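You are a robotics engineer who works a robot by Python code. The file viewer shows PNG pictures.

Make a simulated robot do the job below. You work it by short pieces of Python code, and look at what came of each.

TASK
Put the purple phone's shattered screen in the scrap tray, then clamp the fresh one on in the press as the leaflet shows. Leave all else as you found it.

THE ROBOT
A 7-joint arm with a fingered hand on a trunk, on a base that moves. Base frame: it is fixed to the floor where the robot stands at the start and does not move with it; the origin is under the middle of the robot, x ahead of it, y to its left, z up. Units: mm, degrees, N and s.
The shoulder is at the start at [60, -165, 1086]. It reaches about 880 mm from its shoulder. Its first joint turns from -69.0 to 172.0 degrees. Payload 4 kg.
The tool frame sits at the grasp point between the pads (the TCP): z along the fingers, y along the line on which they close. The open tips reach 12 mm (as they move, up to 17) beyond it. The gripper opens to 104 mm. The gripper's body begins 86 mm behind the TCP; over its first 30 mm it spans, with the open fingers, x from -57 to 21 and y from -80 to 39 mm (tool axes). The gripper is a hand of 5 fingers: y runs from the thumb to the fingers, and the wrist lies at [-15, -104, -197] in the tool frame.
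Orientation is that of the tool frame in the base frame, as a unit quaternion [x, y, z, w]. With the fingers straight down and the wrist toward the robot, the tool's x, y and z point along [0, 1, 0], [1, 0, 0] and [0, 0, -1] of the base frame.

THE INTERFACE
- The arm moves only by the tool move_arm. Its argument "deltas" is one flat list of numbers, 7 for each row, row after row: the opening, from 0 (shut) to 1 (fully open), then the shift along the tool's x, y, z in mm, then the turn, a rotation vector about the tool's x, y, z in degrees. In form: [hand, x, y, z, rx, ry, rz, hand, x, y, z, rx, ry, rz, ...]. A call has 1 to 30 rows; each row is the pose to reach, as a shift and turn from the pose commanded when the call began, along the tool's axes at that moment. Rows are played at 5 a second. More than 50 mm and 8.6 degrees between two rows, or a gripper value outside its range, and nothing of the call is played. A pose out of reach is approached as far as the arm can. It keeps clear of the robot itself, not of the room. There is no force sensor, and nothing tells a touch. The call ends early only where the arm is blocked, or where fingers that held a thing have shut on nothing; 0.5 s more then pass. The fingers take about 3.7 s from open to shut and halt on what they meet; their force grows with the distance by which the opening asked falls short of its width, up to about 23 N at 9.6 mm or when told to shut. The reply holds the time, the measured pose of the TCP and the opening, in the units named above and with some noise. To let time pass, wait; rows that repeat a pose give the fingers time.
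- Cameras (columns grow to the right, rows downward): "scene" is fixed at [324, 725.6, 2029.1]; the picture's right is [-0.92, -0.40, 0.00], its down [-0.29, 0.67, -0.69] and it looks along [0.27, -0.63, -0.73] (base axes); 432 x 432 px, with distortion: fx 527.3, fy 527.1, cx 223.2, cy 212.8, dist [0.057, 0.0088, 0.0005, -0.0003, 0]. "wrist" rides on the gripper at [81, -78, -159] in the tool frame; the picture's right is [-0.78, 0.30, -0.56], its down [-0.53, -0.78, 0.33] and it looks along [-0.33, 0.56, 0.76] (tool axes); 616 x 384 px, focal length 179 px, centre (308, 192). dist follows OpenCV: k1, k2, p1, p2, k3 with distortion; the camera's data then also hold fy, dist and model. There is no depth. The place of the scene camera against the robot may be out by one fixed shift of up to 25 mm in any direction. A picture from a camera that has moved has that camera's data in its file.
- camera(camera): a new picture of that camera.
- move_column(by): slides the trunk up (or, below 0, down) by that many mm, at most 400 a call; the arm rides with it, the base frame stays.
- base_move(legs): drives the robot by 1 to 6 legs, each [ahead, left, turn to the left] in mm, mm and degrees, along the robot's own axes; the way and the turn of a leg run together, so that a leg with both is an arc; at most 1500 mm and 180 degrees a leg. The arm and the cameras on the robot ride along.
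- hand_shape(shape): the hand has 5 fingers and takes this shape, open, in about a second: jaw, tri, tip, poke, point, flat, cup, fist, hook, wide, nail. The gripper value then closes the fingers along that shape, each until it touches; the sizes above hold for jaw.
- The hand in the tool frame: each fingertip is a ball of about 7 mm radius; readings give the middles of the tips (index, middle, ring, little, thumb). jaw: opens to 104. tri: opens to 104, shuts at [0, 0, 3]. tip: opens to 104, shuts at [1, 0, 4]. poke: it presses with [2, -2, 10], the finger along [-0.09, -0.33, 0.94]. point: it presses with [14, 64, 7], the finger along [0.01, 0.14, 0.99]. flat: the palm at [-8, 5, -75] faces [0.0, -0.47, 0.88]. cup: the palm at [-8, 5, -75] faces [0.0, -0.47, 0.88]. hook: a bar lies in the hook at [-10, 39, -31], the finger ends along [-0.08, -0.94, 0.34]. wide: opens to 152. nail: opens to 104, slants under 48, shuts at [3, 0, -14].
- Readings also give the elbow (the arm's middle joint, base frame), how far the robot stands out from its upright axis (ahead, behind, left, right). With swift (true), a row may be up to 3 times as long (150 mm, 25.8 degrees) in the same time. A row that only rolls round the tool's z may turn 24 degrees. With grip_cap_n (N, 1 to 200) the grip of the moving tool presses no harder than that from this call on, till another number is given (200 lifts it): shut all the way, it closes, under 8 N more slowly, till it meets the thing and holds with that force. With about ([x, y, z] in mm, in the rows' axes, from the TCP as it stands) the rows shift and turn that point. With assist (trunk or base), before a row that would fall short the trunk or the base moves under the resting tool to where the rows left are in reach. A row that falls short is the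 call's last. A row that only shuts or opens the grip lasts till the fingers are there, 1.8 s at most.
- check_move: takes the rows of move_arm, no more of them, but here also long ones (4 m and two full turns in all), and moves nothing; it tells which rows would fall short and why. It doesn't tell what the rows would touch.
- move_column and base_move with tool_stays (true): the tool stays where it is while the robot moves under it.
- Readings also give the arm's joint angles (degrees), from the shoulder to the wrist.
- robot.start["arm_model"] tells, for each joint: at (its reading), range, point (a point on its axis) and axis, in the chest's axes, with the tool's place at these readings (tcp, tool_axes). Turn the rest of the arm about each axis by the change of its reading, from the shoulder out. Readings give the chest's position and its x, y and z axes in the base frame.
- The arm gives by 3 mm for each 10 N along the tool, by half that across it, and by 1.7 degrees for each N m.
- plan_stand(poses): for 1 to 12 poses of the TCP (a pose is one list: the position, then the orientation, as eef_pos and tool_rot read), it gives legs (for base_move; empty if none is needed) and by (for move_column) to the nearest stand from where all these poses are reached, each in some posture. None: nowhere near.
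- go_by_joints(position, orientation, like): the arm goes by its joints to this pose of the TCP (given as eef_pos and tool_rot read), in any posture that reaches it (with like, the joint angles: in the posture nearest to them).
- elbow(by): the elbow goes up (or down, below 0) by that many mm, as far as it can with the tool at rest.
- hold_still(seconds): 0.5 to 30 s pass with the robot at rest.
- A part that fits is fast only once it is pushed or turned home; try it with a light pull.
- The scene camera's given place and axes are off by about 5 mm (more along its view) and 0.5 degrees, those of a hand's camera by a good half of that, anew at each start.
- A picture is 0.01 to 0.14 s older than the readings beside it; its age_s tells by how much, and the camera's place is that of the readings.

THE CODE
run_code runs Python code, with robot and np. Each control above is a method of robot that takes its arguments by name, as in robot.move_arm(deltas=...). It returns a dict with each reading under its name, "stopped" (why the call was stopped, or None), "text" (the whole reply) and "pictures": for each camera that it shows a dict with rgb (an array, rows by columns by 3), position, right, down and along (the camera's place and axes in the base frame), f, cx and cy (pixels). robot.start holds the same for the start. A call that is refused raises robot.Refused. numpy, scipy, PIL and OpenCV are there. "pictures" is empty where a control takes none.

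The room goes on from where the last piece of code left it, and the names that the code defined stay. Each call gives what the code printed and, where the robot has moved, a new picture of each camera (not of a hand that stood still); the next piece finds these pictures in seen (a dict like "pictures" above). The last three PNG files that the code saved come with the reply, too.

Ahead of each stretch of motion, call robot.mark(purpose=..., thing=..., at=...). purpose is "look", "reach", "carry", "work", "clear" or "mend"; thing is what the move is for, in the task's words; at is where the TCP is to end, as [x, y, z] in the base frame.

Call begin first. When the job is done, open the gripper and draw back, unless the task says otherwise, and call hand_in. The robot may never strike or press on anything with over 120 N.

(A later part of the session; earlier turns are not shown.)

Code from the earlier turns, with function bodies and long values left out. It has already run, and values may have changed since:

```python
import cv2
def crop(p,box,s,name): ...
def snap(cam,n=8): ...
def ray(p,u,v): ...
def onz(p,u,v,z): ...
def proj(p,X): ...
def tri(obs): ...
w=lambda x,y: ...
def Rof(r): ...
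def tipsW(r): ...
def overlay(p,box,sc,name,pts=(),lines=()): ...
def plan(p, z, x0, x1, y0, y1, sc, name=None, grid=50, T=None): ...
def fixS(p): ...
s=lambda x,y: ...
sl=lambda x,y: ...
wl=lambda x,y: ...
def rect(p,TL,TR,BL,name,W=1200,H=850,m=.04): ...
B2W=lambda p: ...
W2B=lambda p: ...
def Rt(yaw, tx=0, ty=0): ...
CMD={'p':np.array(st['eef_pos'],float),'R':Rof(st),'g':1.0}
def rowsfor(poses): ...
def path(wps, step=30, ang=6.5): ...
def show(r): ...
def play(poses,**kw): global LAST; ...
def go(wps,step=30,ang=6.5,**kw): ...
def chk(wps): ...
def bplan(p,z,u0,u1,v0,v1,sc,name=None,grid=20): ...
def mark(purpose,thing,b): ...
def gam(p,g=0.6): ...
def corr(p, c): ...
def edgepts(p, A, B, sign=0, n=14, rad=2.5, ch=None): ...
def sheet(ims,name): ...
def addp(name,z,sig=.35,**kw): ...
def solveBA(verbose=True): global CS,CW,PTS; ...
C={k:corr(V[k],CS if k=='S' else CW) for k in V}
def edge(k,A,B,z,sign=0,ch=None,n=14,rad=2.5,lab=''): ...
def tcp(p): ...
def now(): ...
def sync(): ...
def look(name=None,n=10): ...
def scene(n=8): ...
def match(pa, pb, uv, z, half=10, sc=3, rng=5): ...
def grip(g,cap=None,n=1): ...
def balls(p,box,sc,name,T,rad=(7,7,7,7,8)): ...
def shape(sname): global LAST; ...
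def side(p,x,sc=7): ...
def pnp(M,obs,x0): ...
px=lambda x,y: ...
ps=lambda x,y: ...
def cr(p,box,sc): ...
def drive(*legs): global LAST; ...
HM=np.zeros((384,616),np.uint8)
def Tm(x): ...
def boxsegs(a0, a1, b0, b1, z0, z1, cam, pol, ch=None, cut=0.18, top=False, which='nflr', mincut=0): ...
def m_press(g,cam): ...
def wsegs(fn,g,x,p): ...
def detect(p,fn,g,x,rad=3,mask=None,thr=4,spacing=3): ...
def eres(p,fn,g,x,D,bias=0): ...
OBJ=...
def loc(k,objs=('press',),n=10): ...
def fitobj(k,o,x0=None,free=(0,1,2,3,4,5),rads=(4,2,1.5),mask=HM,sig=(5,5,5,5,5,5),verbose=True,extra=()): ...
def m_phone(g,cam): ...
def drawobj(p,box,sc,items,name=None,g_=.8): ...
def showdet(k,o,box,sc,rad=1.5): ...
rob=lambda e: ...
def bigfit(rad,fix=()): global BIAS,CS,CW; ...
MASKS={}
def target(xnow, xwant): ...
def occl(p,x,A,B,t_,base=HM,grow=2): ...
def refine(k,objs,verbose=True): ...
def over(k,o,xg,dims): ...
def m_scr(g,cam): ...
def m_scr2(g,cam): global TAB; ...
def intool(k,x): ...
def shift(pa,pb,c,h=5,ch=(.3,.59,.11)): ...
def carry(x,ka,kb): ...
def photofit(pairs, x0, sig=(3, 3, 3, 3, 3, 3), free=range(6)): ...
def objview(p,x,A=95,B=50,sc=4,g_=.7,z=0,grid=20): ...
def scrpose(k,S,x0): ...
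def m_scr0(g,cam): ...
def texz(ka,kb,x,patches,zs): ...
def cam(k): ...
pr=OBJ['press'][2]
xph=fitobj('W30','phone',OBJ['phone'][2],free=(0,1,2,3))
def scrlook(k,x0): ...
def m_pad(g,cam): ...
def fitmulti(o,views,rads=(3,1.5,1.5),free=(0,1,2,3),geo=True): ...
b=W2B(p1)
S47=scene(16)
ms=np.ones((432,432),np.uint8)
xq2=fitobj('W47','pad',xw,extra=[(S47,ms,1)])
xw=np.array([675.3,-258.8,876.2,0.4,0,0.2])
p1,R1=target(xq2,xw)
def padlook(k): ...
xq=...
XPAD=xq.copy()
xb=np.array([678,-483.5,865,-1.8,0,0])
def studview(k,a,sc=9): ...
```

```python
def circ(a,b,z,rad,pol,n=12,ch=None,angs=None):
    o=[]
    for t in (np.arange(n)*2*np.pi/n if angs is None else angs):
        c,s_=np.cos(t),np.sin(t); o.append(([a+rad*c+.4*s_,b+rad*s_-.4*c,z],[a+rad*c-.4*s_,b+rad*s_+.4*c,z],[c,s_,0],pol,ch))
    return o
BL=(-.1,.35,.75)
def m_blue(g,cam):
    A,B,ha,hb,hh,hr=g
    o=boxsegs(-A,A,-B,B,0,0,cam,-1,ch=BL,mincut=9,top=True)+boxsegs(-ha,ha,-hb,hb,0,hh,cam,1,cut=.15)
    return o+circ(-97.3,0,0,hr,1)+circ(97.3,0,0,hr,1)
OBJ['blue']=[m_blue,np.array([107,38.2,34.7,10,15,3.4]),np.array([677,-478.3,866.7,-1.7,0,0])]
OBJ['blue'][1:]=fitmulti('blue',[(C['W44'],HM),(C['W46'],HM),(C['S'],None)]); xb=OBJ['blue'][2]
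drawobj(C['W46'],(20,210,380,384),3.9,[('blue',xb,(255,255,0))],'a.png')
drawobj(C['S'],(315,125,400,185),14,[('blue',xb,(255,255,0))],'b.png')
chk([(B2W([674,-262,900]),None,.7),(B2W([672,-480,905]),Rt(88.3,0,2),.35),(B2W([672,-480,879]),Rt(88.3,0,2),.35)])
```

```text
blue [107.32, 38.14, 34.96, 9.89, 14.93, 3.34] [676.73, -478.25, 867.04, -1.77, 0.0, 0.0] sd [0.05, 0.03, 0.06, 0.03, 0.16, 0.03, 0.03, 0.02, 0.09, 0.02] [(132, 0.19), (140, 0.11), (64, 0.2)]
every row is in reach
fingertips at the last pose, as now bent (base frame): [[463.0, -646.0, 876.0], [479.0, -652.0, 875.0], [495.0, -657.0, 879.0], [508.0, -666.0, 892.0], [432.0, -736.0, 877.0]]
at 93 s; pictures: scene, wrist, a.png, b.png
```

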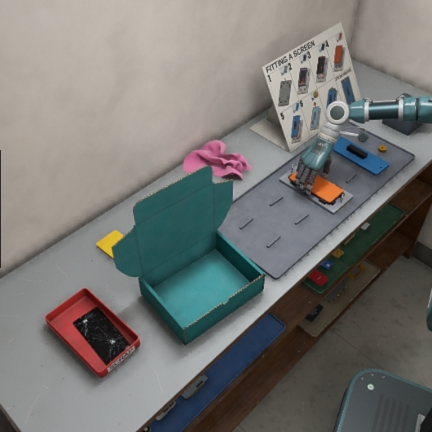

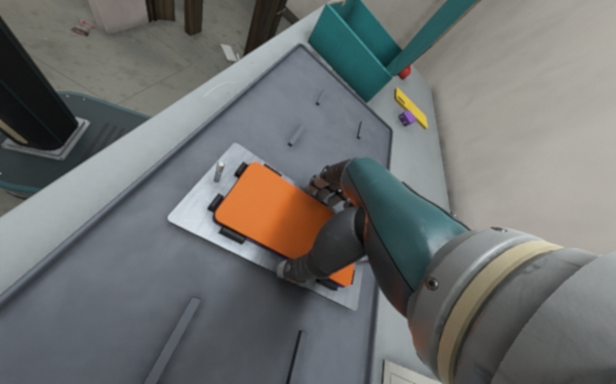

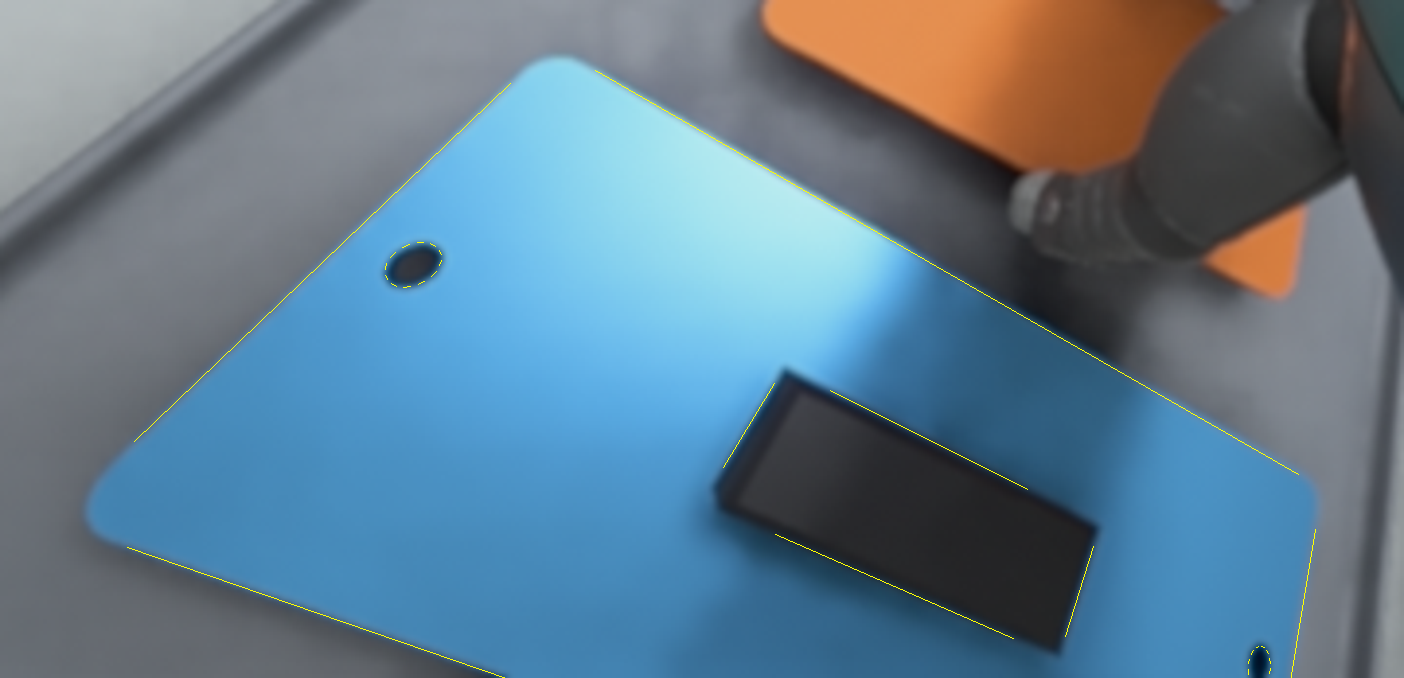

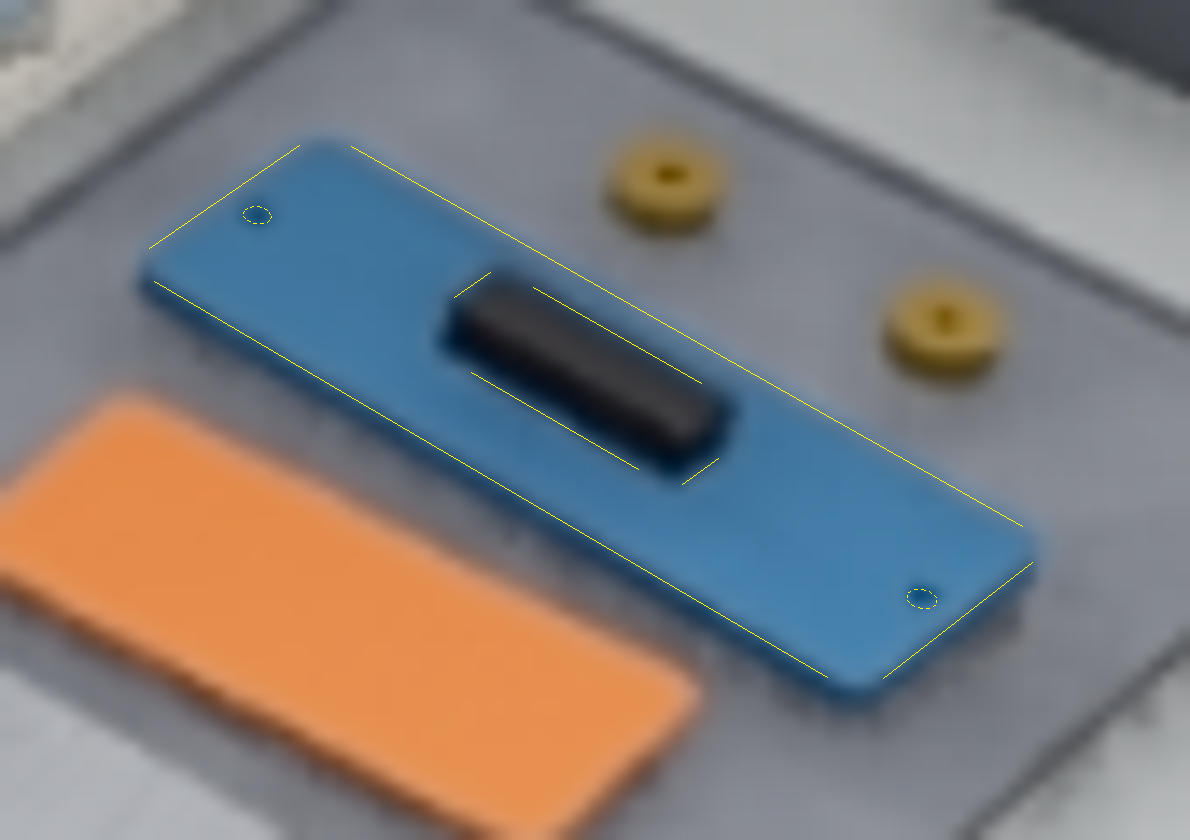

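```python
Rg=Rt(90+xb[3]+0.5,-0.3,3); tg=np.array([xb[0]-2.8,xb[1]-1.6,881.6])
mark('reach','blue top plate',tg)
b=W2B(CMD['p'])
r=go([(B2W(b+[0,0,18]),None,0.79,9),(B2W([675,-295,907]),None,0.72,34),(B2W(tg+[0,25,27]),Rg,0.42,28),(B2W(tg+[0,0,19]),Rg,0.33,14),(B2W(tg),Rg,0.31,6.5)],ang=3)
look('W50'); refine('W50',['blue']); intool('W50',xb)
crop(gam(C['W50'],.8),(0,0,616,384),2.4,'c.png')
```

```text
t 96.0 stopped None | bench [ 675.9 -479.6  880.7] cmd [ 673.9 -479.8  881.6] roterr [ 0.1  0.1 -0.2] grip 33.0
  joints [-44.5, 97.7, 33.2, 59.8, 137.4, -89.2, -95.8] elbow [160.0, -631.9, 1118.4] trunk [-582.0, 328.0] base [55.9, -132.8, -0.9]
  tips [[6.2, 22.2, 4.5], [-10.9, 22.5, 3.1], [-28.1, 23.9, 0.7], [-42.5, 27.0, -11.5], [0.1, -23.6, 3.4]]
tcp(cam) [ 674.2 -479.4  882.1] err [0.3 0.4 0.5] rot [0.01, 0.15, -0.05]
W50 dv [-0.03, 0.02, 1.06, -0.07, 0.03, 0.14] [('blue', 86, 0.06)] 
  TCP [674.65, -479.06, 881.21] err [0.73, 0.78, -0.39] rot [-0.0, 0.18, 0.11]
in tool [-2.8  0.8 14. ] [ 0.3 -3.2  0.4]
at 96 s; pictures: scene, wrist, c.png
```

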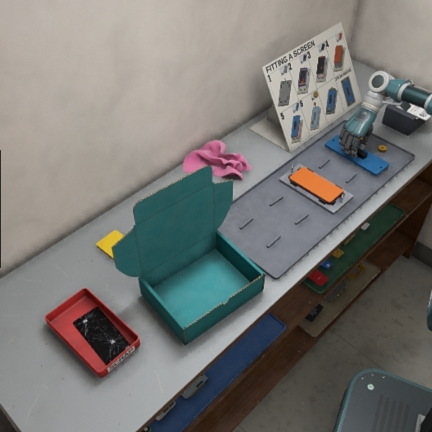

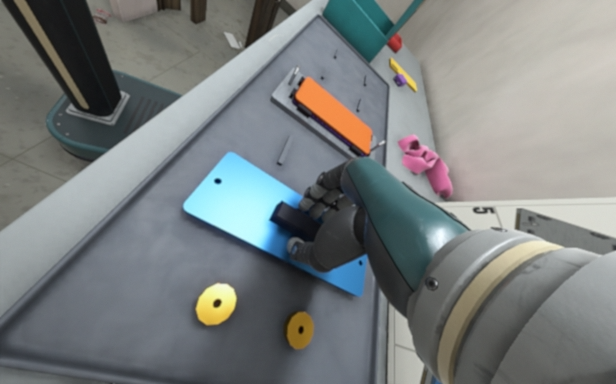

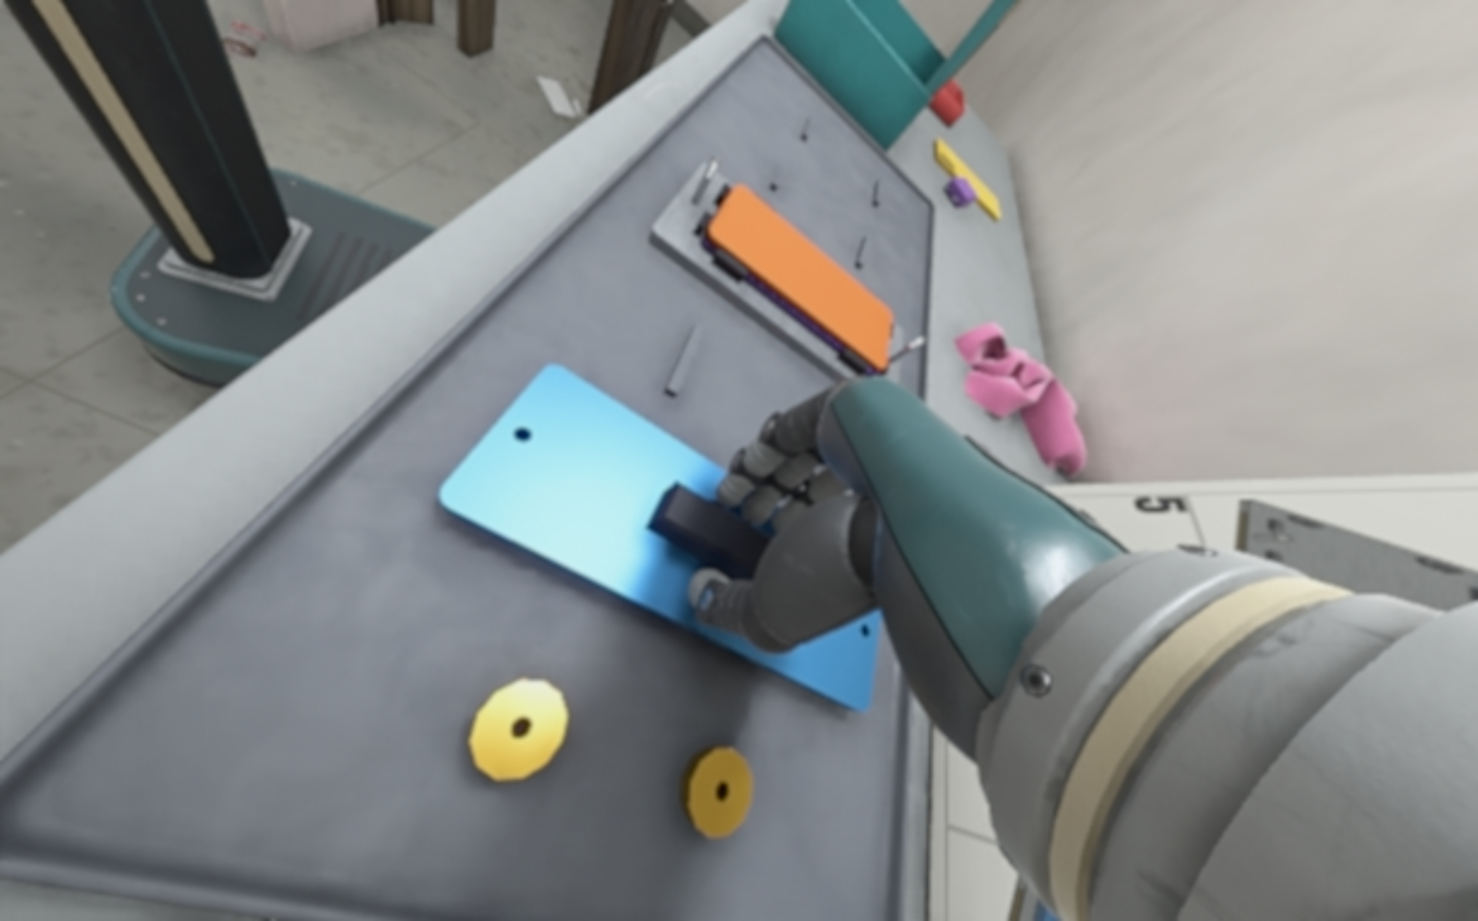

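```python
HM2=np.zeros((384,616),np.uint8)
cv2.fillPoly(HM2,[np.array([(283,246),(289,228),(310,232),(319,218),(298,214),(295,203),(303,186),(322,165),(345,155),(372,153),(412,182),(470,222),(510,224),(616,246),(616,384),(420,384),(405,345),(403,315),(380,295),(369,265),(365,254),(340,268),(320,275),(286,262)],np.int32)],1)
r=grip(0.0,22)
look('W51'); xq=fitobj('W51','blue',mask=HM2); intool('W51',xq)
mark('carry','blue top plate',[673,-260,897])
r=go([(CMD['p']+[0,0,5],None,None,2.5),(CMD['p']+[0,0,15],None,None,5)])
look('W52'); xq=fitobj('W52','blue',xq+[0,0,14,0,0,0],mask=HM2); intool('W52',xq)
sheet([drawobj(C[k],(175,140,380,310),3.5,[('blue',xq,(255,255,0))]*(k=='W52'),g_=.8) for k in ('W51','W52')],'a.png')
```

```text
t 97.6 stopped None | bench [ 675.9 -479.7  880.8] cmd [ 673.9 -479.8  881.6] roterr [ 0.   0.2 -0.2] grip 12.1
  joints [-44.5, 97.8, 33.2, 59.7, 137.4, -89.3, -95.9] elbow [160.0, -631.9, 1118.4] trunk [-582.0, 328.0] base [55.9, -132.8, -0.9]
  tips [[4.5, 13.0, 3.8], [-11.5, 13.0, 4.9], [-26.6, 13.6, 1.2], [-41.8, 9.8, -11.6], [0.7, -16.4, 3.1]]
tcp(cam) [ 674.3 -479.6  882.3] err [0.4 0.3 0.7] rot [0.01, 0.16, -0.13]
blue [676.22, -479.47, 868.06, -2.17, 0.12, -0.14] sd [0.1, 0.1, 0.2, 0.08, 0.18, 0.32] n [101] med 0.07
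in tool [-2.7  0.1 14.1] [ 0.4 -3.   1. ]
t 99.6 stopped None | bench [ 673.  -479.5  898.1] cmd [ 673.9 -479.8  896.6] roterr [ 0.1  0.2 -0.1] grip 11.3
  joints [-41.3, 97.1, 33.9, 60.5, 135.2, -91.4, -93.5] elbow [155.0, -636.0, 1117.8] trunk [-582.0, 328.0] base [55.9, -132.8, -0.9]
  tips [[4.5, 13.0, 3.8], [-11.5, 13.0, 4.9], [-27.0, 10.7, -0.2], [-41.8, 9.8, -11.6], [0.8, -16.4, 2.9]]
tcp(cam) [ 673.3 -479.4  897.2] err [-0.7  0.4  0.6] rot [0.15, 0.2, -0.08]
blue [674.97, -479.68, 882.98, -6.16, -1.1, -1.38] sd [0.12, 0.12, 0.23, 0.08, 0.19, 0.32] n [101] med 0.12
in tool [-2.5 -0.3 14.1] [ 1.4 -4.2  5. ]
at 100 s; pictures: scene, wrist, a.png
```

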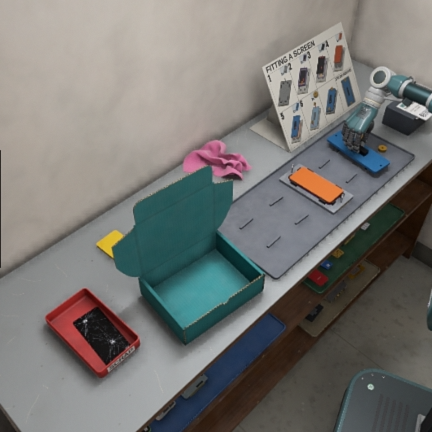

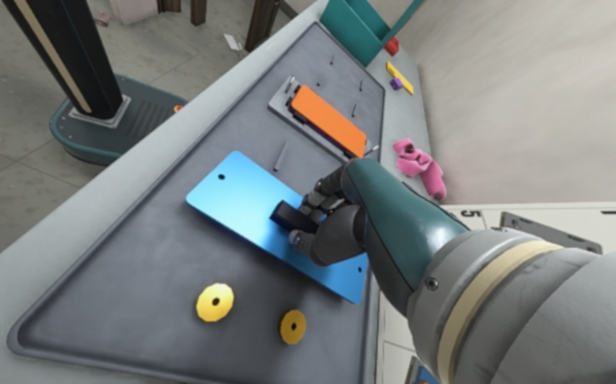

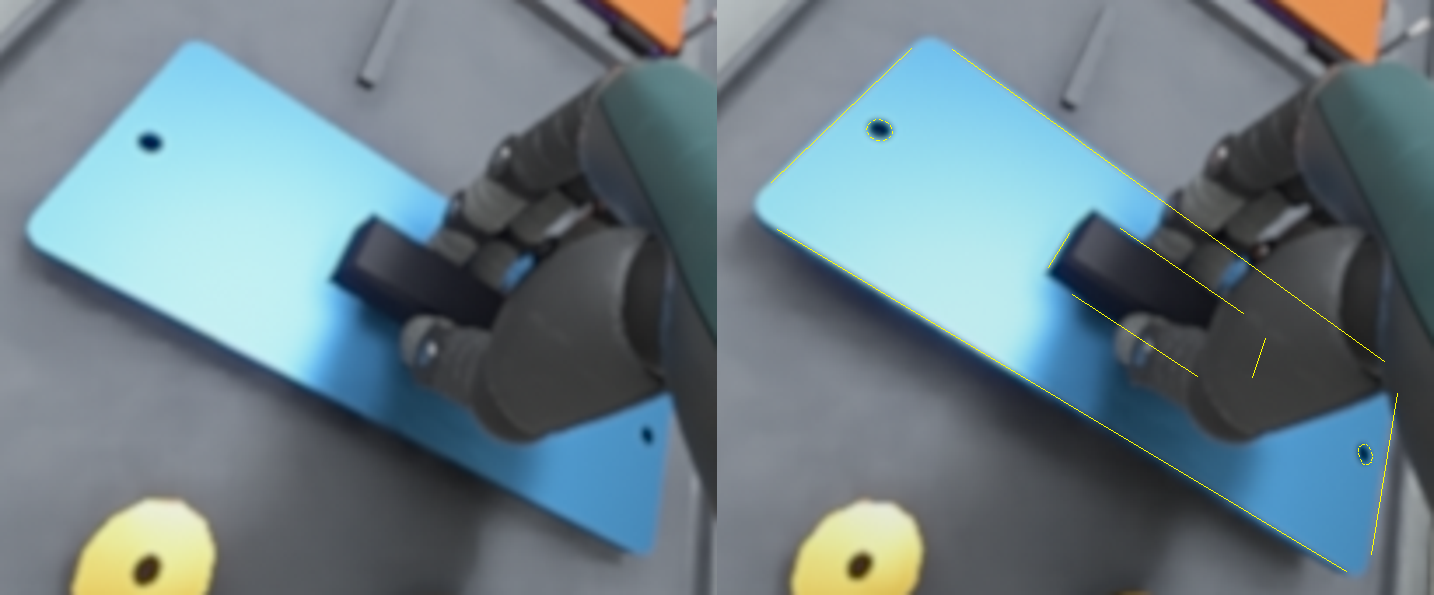

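```python
xw=np.array([pr[0],pr[1],908.5,pr[3],0,0]); p1,R1=target(xq+[0.6,0.4,-0.8,0,0,0],xw); b=W2B(p1); print(b)
r=go([(B2W([b[0],-465,912]),None,None,11),(B2W([b[0],-390,b[2]+6]),R1,None,24),(B2W([b[0],b[1]-18,b[2]+4]),R1,None,28),(B2W([b[0],b[1],b[2]+1.5]),R1,None,10),(p1,R1,None,5)],ang=2)
def bluelook(k,xg):
    look(k); x=fitobj(k,'blue',xg,mask=HM2,verbose=False,rads=(5,3,1.5))
    MASKS[k,'press']=occl(C[k],x,107.3,38.2,8,base=HM2,grow=2)|occl(C[k],XPAD,81.5,37.8,6,base=HM2,grow=2); refine(k,['press']); S=scene(16)
    x=fitobj(k,'blue',x,mask=HM2); intool(k,x)
    t,R=Tm(x); t0,R0_=Tm(pr)
    for a in (-97.3,97.3): print('  hole-stud',(t+R@[a,0,-8]-t0-R0_@[a,0,33.5]).round(2).tolist())
    drawobj(C[k],(160,120,400,325),5.5,[('blue',x,(255,255,0)),('press',pr,(255,0,0))],'a.png'); drawobj(S,(272,140,360,220),12,[('blue',x,(255,255,0))],'b.png')
    return x
xq=bluelook('W53',xw)
```

```text
[ 673.9 -259.9  922.9]
t 103.1 stopped None | bench [ 673.8 -259.   922.5] cmd [ 673.9 -259.9  922.9] roterr [-0.1  0.1  0.1] grip 11.3
  joints [-47.5, 109.0, 39.6, 85.7, 142.2, -72.1, -74.5] elbow [209.8, -615.6, 1159.7] trunk [-582.0, 328.0] base [55.9, -132.8, -0.9]
  tips [[4.5, 13.0, 3.8], [-11.5, 13.0, 4.9], [-28.1, 12.7, 0.1], [-41.8, 9.8, -11.6], [-0.1, -16.1, 2.5]]
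tcp(cam) [ 673.4 -259.8  921.8] err [-0.5  0.1 -1.1] rot [-0.04, 0.05, 0.2]
W53 dv [0.54, -0.4, -0.77, -0.04, 0.05, 0.06] [('press', 39, 0.06)] 
  TCP [673.65, -259.87, 922.87] err [-0.28, 0.01, -0.06] rot [-0.05, 0.03, 0.29]
blue [675.51, -259.35, 908.21, 1.48, 0.58, 0.12] sd [0.12, 0.12, 0.23, 0.09, 0.2, 0.32] n [89] med 0.13
in tool [-2.9 -0.1 14.5] [ 1.5 -3.5  3.5]
  hole-stud [0.25, -2.5, 5.16]
  hole-stud [0.18, 1.43, 3.17]
at 103 s; pictures: scene, wrist, a.png, b.png
```

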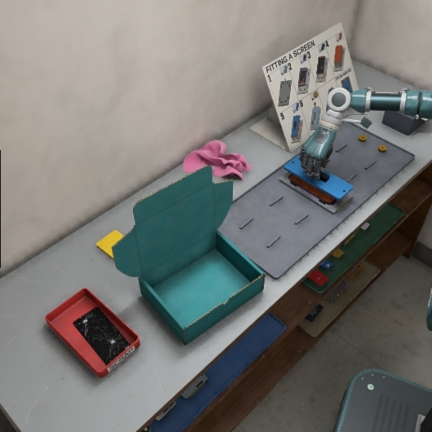

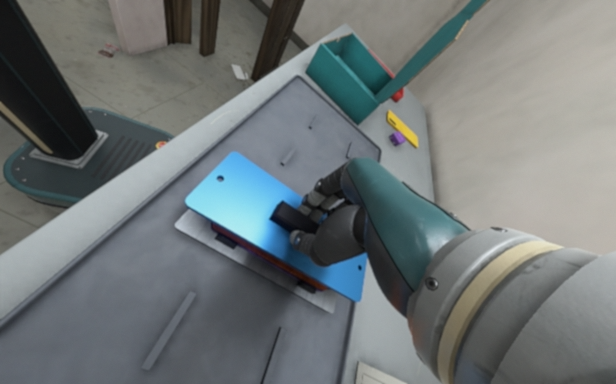

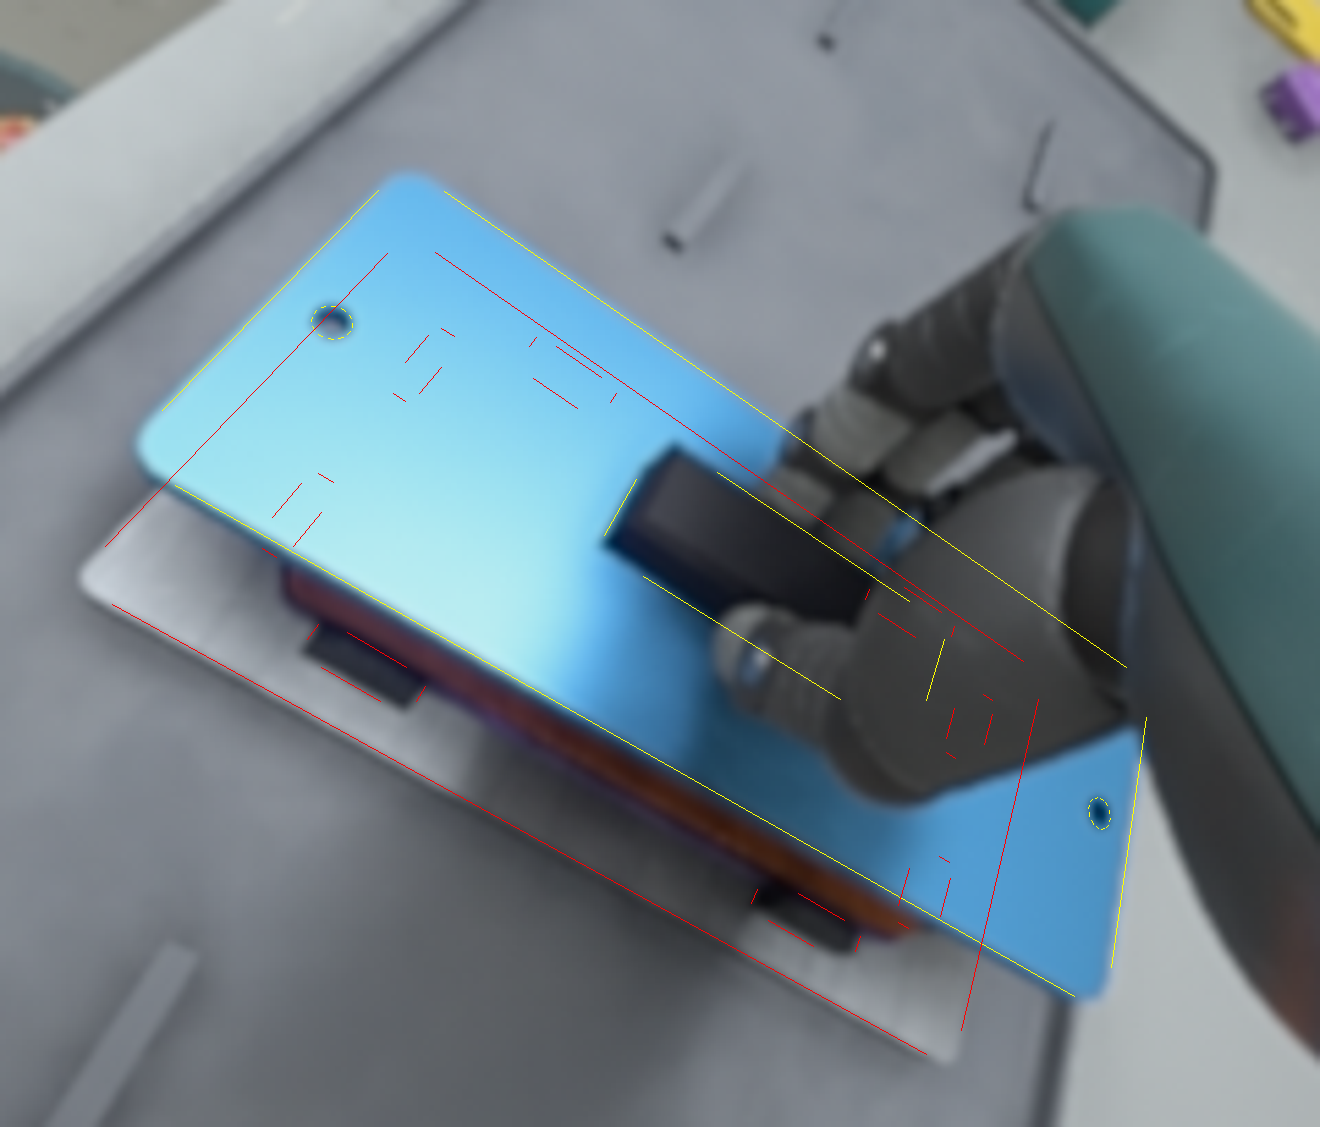

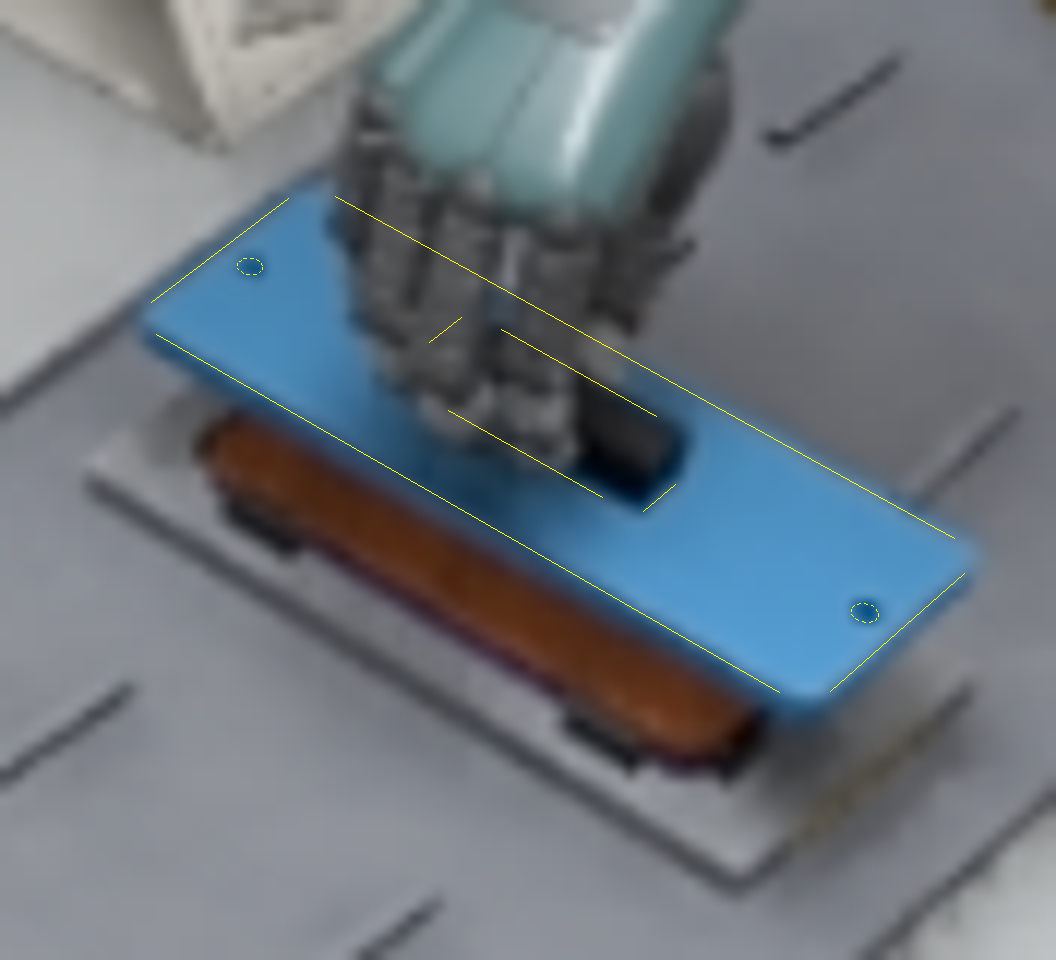

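```python
xw=np.array([pr[0],pr[1]-0.2,904,pr[3],0,0]); p1,R1=target(xq,xw)
r=go([(p1+[0,0,2],R1,None,3),(p1,R1,None,3)])
xq=bluelook('W54',xw)
```

```text
t 104.0 stopped None | bench [ 673.9 -259.8  919.4] cmd [ 673.5 -259.5  918.7] roterr [-0.2  0.1 -0. ] grip 11.3
  joints [-47.3, 108.3, 39.3, 86.7, 141.3, -70.5, -73.8] elbow [207.7, -618.4, 1161.1] trunk [-582.0, 328.0] base [55.9, -132.8, -0.9]
  tips [[4.5, 13.0, 3.8], [-11.5, 13.0, 4.9], [-28.1, 12.7, 0.1], [-41.8, 9.8, -11.6], [-0.1, -16.1, 2.5]]
tcp(cam) [ 674.5 -259.9  918.1] err [ 1.1 -0.4 -0.6] rot [-0.18, 0.07, -0.04]
W54 dv [-0.14, -1.07, -0.38, -0.04, 0.03, 0.14] [('press', 42, 0.07)] 
  TCP [673.79, -259.45, 918.72] err [0.32, 0.02, 0.02] rot [-0.21, 0.11, 0.1]
blue [675.79, -258.96, 904.14, 0.51, 0.16, 0.13] sd [0.12, 0.12, 0.24, 0.09, 0.2, 0.33] n [87] med 0.13
in tool [-2.9 -0.1 14.4] [ 1.6 -3.4  3.5]
  hole-stud [0.56, -0.46, 0.36]
  hole-stud [0.55, 0.17, -0.17]
at 104 s; pictures: scene, wrist, a.png, b.png
```

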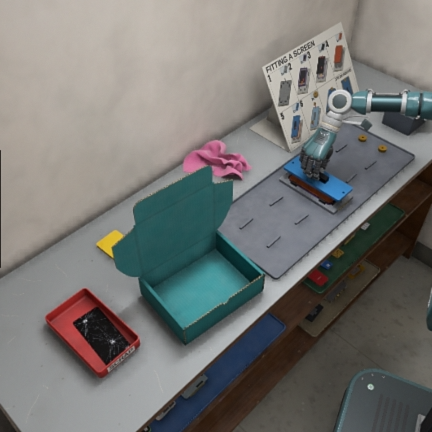

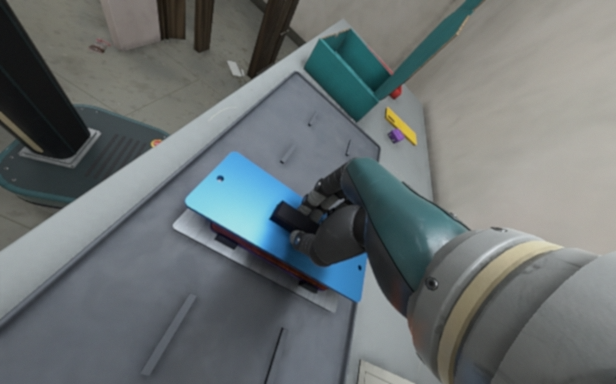

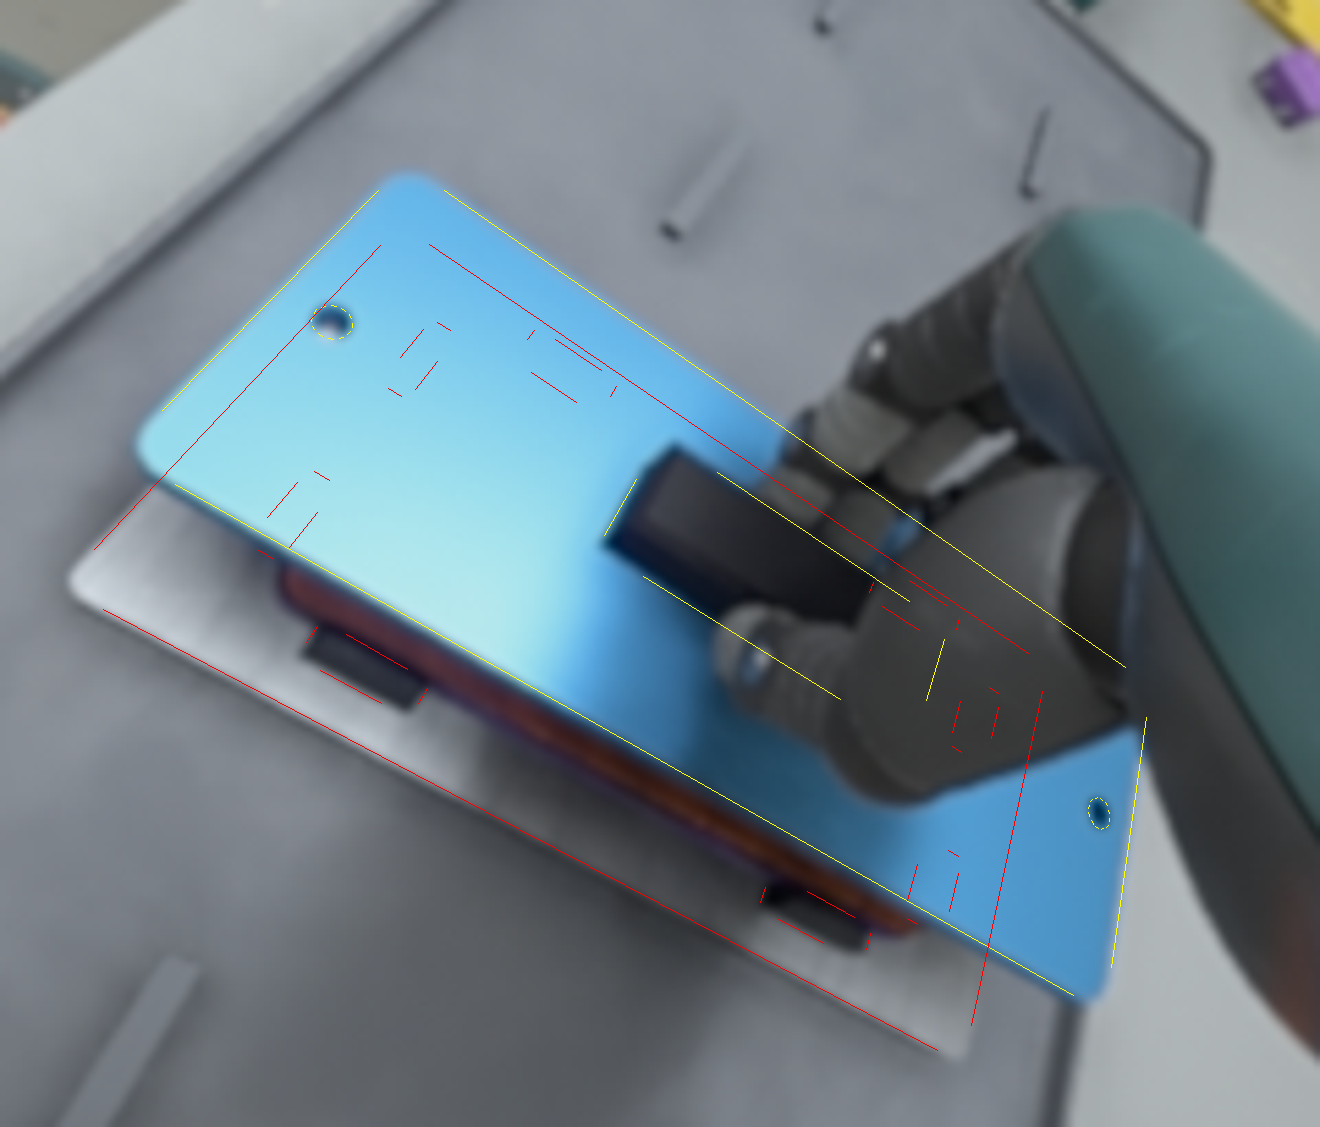

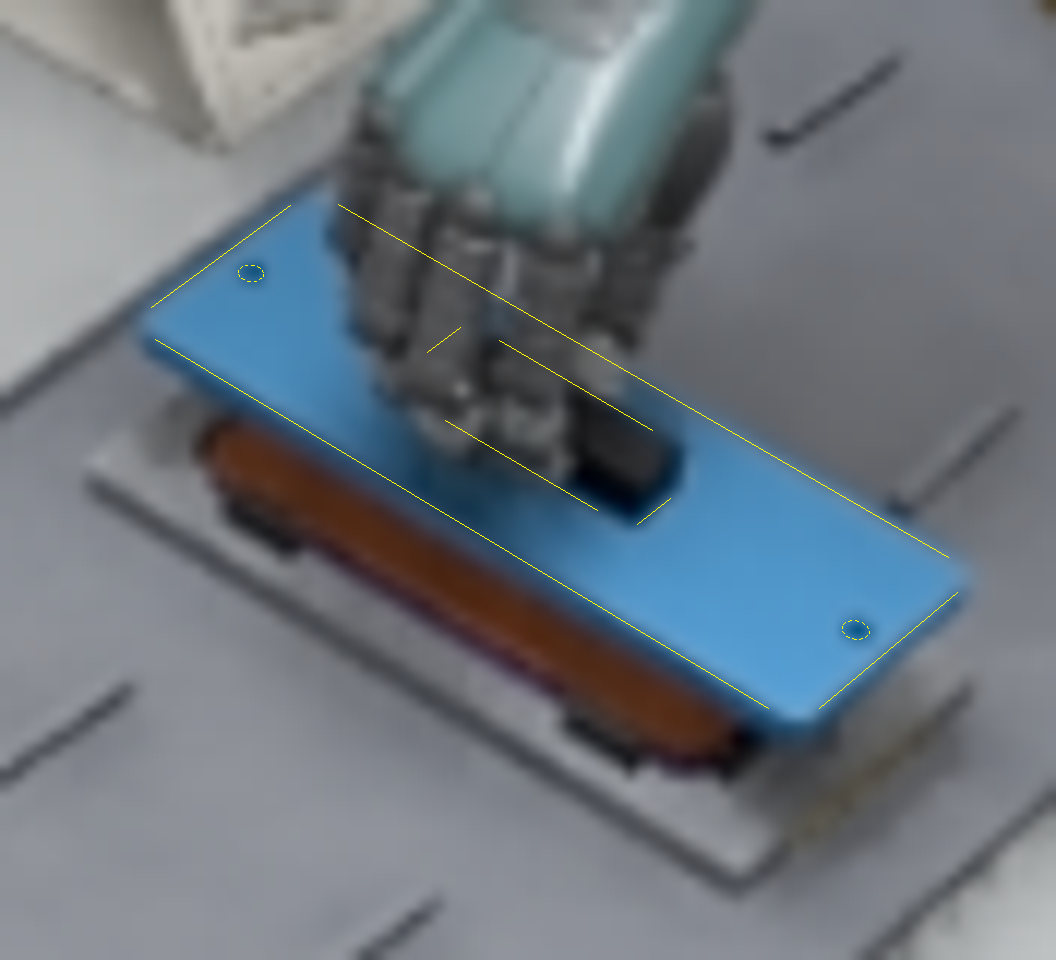

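```python
xw=np.array([pr[0]+.1,pr[1]-0.1,897.5,pr[3]+.05,0.1,0.1]); p1,R1=target(xq,xw)
r=go([(p1+[0,0,5],R1,None,3),(p1,R1,None,2)])
xq=bluelook('W55',xw)
```

```text
t 105.0 stopped None | bench [ 672.6 -257.7  913. ] cmd [ 673.  -259.4  912.1] roterr [-0.3 -0.  -0.2] grip 11.3
  joints [-47.8, 108.2, 39.1, 87.0, 141.3, -69.7, -74.1] elbow [207.3, -618.2, 1156.2] trunk [-582.0, 328.0] base [55.9, -132.8, -0.9]
  tips [[4.5, 13.0, 3.8], [-11.5, 13.0, 4.9], [-28.1, 12.7, 0.1], [-41.8, 9.8, -11.6], [-0.1, -16.1, 2.5]]
tcp(cam) [ 673.2 -258.5  912.6] err [0.2 0.9 0.6] rot [-0.27, 0.11, -0.16]
W55 dv [0.2, -0.28, -0.17, -0.07, 0.05, 0.13] [('press', 39, 0.06)] 
  TCP [673.31, -258.52, 912.96] err [0.33, 0.88, 0.9] rot [-0.29, 0.12, -0.01]
blue [675.35, -258.23, 899.02, 0.3, -0.26, 0.03] sd [0.14, 0.13, 0.27, 0.1, 0.22, 0.34] n [88] med 0.12
in tool [-2.9 -0.3 13.8] [ 1.7 -3.8  3.7]
  hole-stud [0.17, 0.6, -5.47]
  hole-stud [0.17, 0.53, -4.58]
at 105 s; pictures: scene, wrist, a.png, b.png
```

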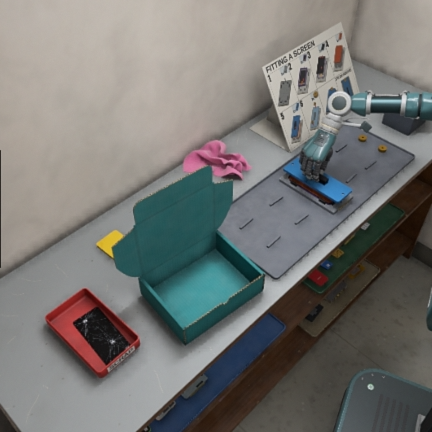

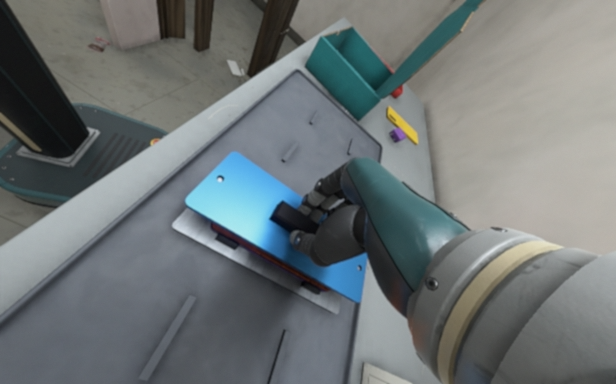

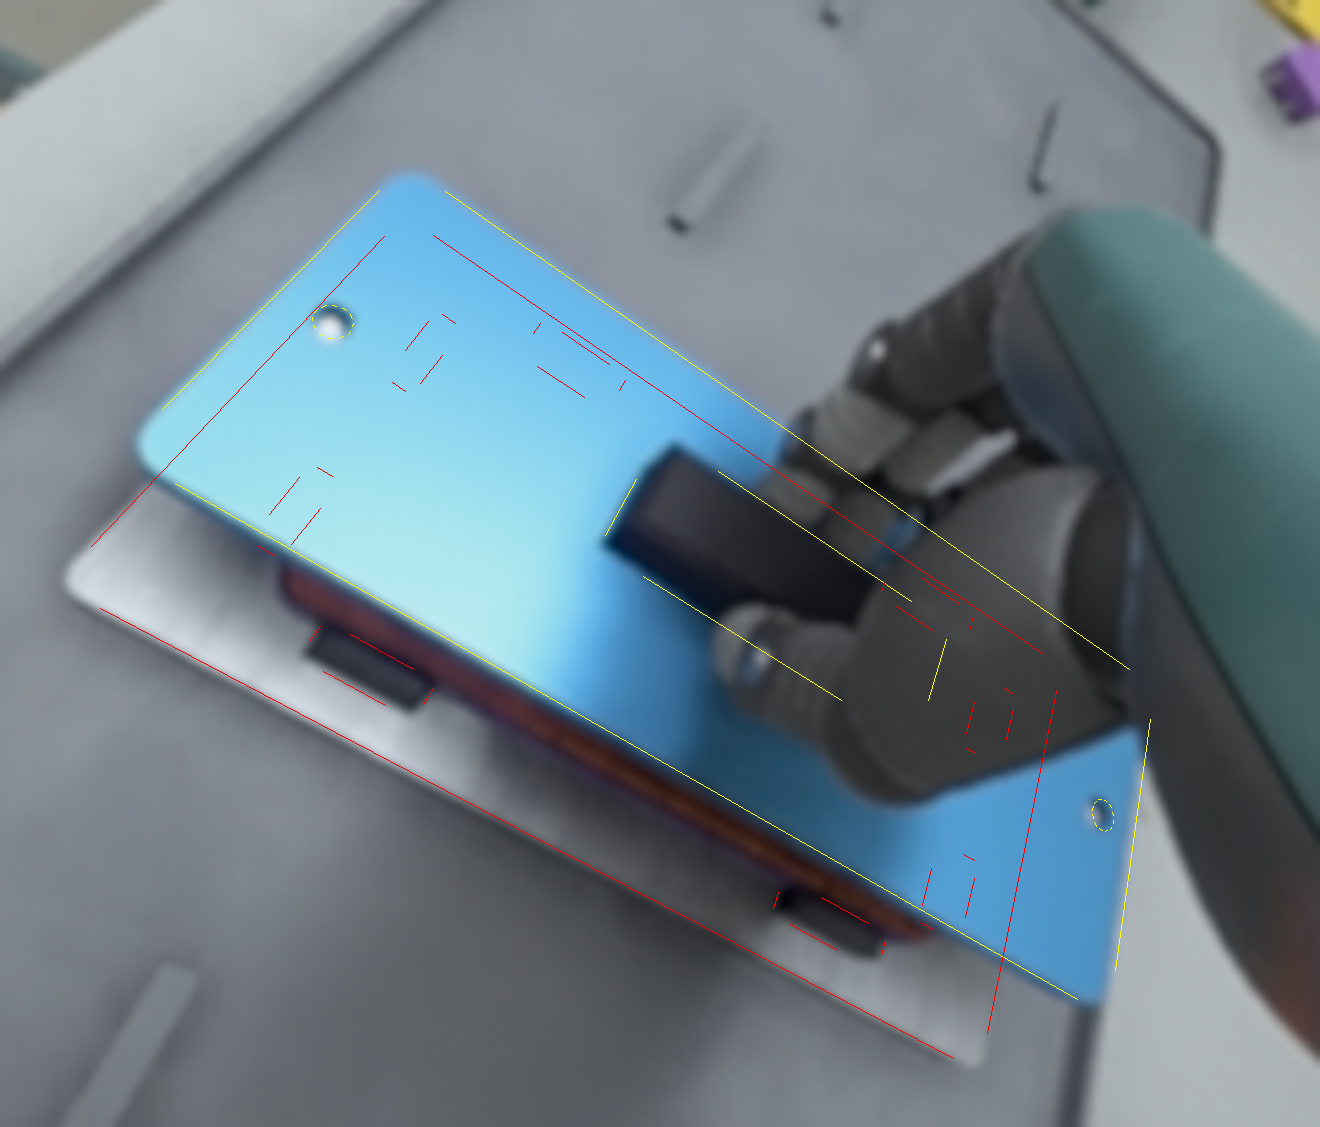

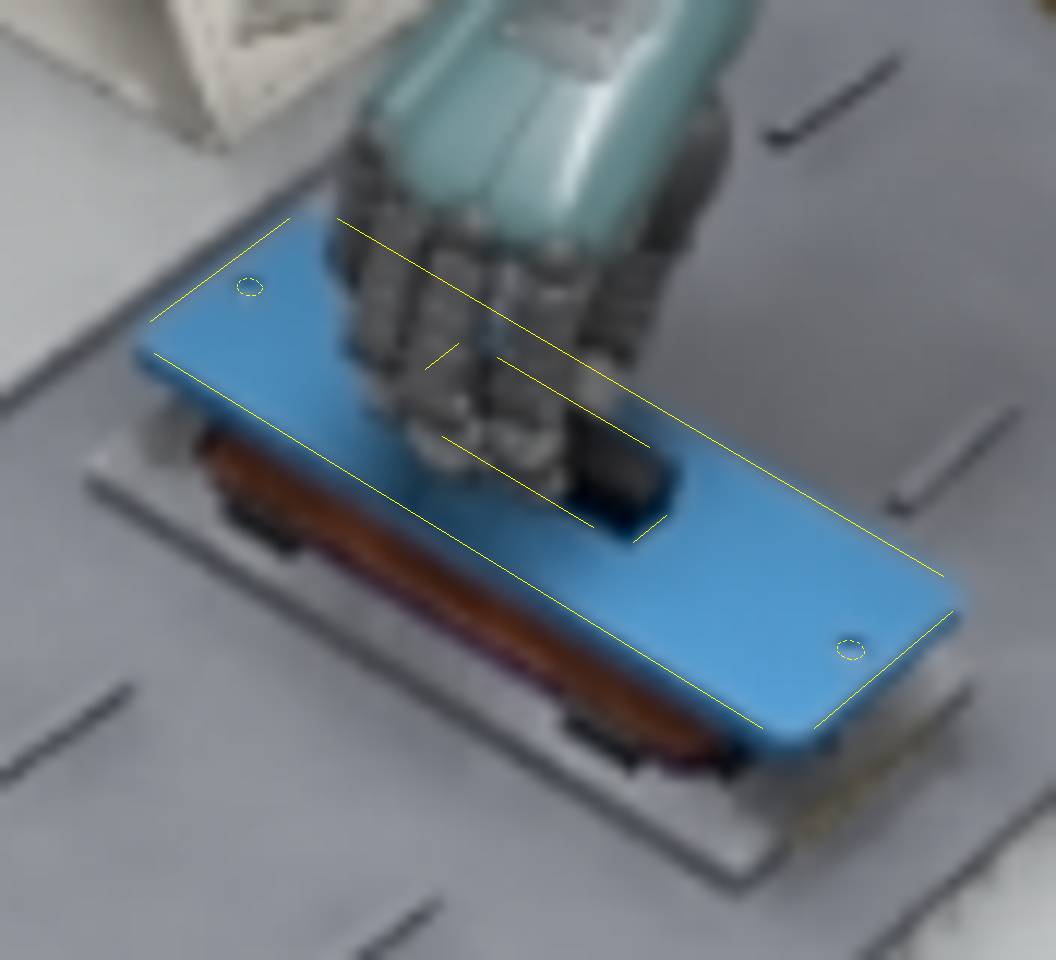

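```python
def m_blue2(g,cam):
    A,B,ha,hb,hh,hr=g
    return boxsegs(-A,A,-B,B,0,0,cam,-1,ch=BL,mincut=9,top=True)+boxsegs(-ha,ha,-hb,hb,0,hh,cam,1,cut=.15)
OBJ['blue'][0]=m_blue2
p1=CMD['p']+B2W([0,-0.5,-15.5])
r=go([(p1,None,None,4)])
mark('work','blue top plate',W2B(p1))
r=go([(p1+[0,0,-4],None,None,2)])
xq=bluelook('W56',np.array([pr[0],pr[1],882.5,pr[3],0,0]))
```

```text
t 106.0 stopped None | bench [ 672.3 -259.9  897.8] cmd [ 673.  -259.9  896.6] roterr [-0.3 -0.  -0.2] grip 11.3
  joints [-49.5, 108.0, 38.7, 87.1, 141.5, -68.2, -75.6] elbow [206.8, -618.7, 1152.7] trunk [-582.0, 328.0] base [55.9, -132.8, -0.9]
  tips [[4.5, 13.0, 3.8], [-11.5, 13.0, 4.9], [-28.1, 12.7, 0.1], [-41.8, 9.8, -11.6], [-0.1, -16.1, 2.5]]
t 106.7 stopped None | bench [ 672.1 -259.4  897.3] cmd [ 673.  -259.9  892.6] roterr [-0.2 -0.1 -0.2] grip 11.3
  joints [-49.7, 108.1, 38.8, 87.1, 141.5, -67.8, -75.7] elbow [211.2, -619.2, 1149.7] trunk [-582.0, 328.0] base [55.9, -132.8, -0.9]
  tips [[4.5, 13.0, 3.8], [-11.5, 13.0, 4.9], [-28.1, 12.7, 0.1], [-41.8, 9.8, -11.6], [-0.1, -16.1, 2.5]]
tcp(cam) [ 670.4 -259.7  896.3] err [-2.6  0.2  3.8] rot [-0.26, -0.05, -0.17]
W56 dv [1.9, 0.41, 0.3, -0.11, 0.13, 0.14] [('press', 36, 0.13)] 
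  TCP [672.68, -259.34, 897.0] err [-0.3, 0.55, 4.44] rot [-0.29, -0.11, 0.04]
blue [674.72, -259.04, 883.1, 0.23, -0.15, -0.13] sd [0.14, 0.13, 0.21, 0.09, 0.22, 0.33] n [74] med 0.06
in tool [-2.8 -0.3 13.8] [ 1.9 -3.4  3.7]
  hole-stud [-0.48, -0.1, -21.2]
  hole-stud [-0.48, -0.43, -20.69]
at 107 s; pictures: scene, wrist, a.png, b.png
```

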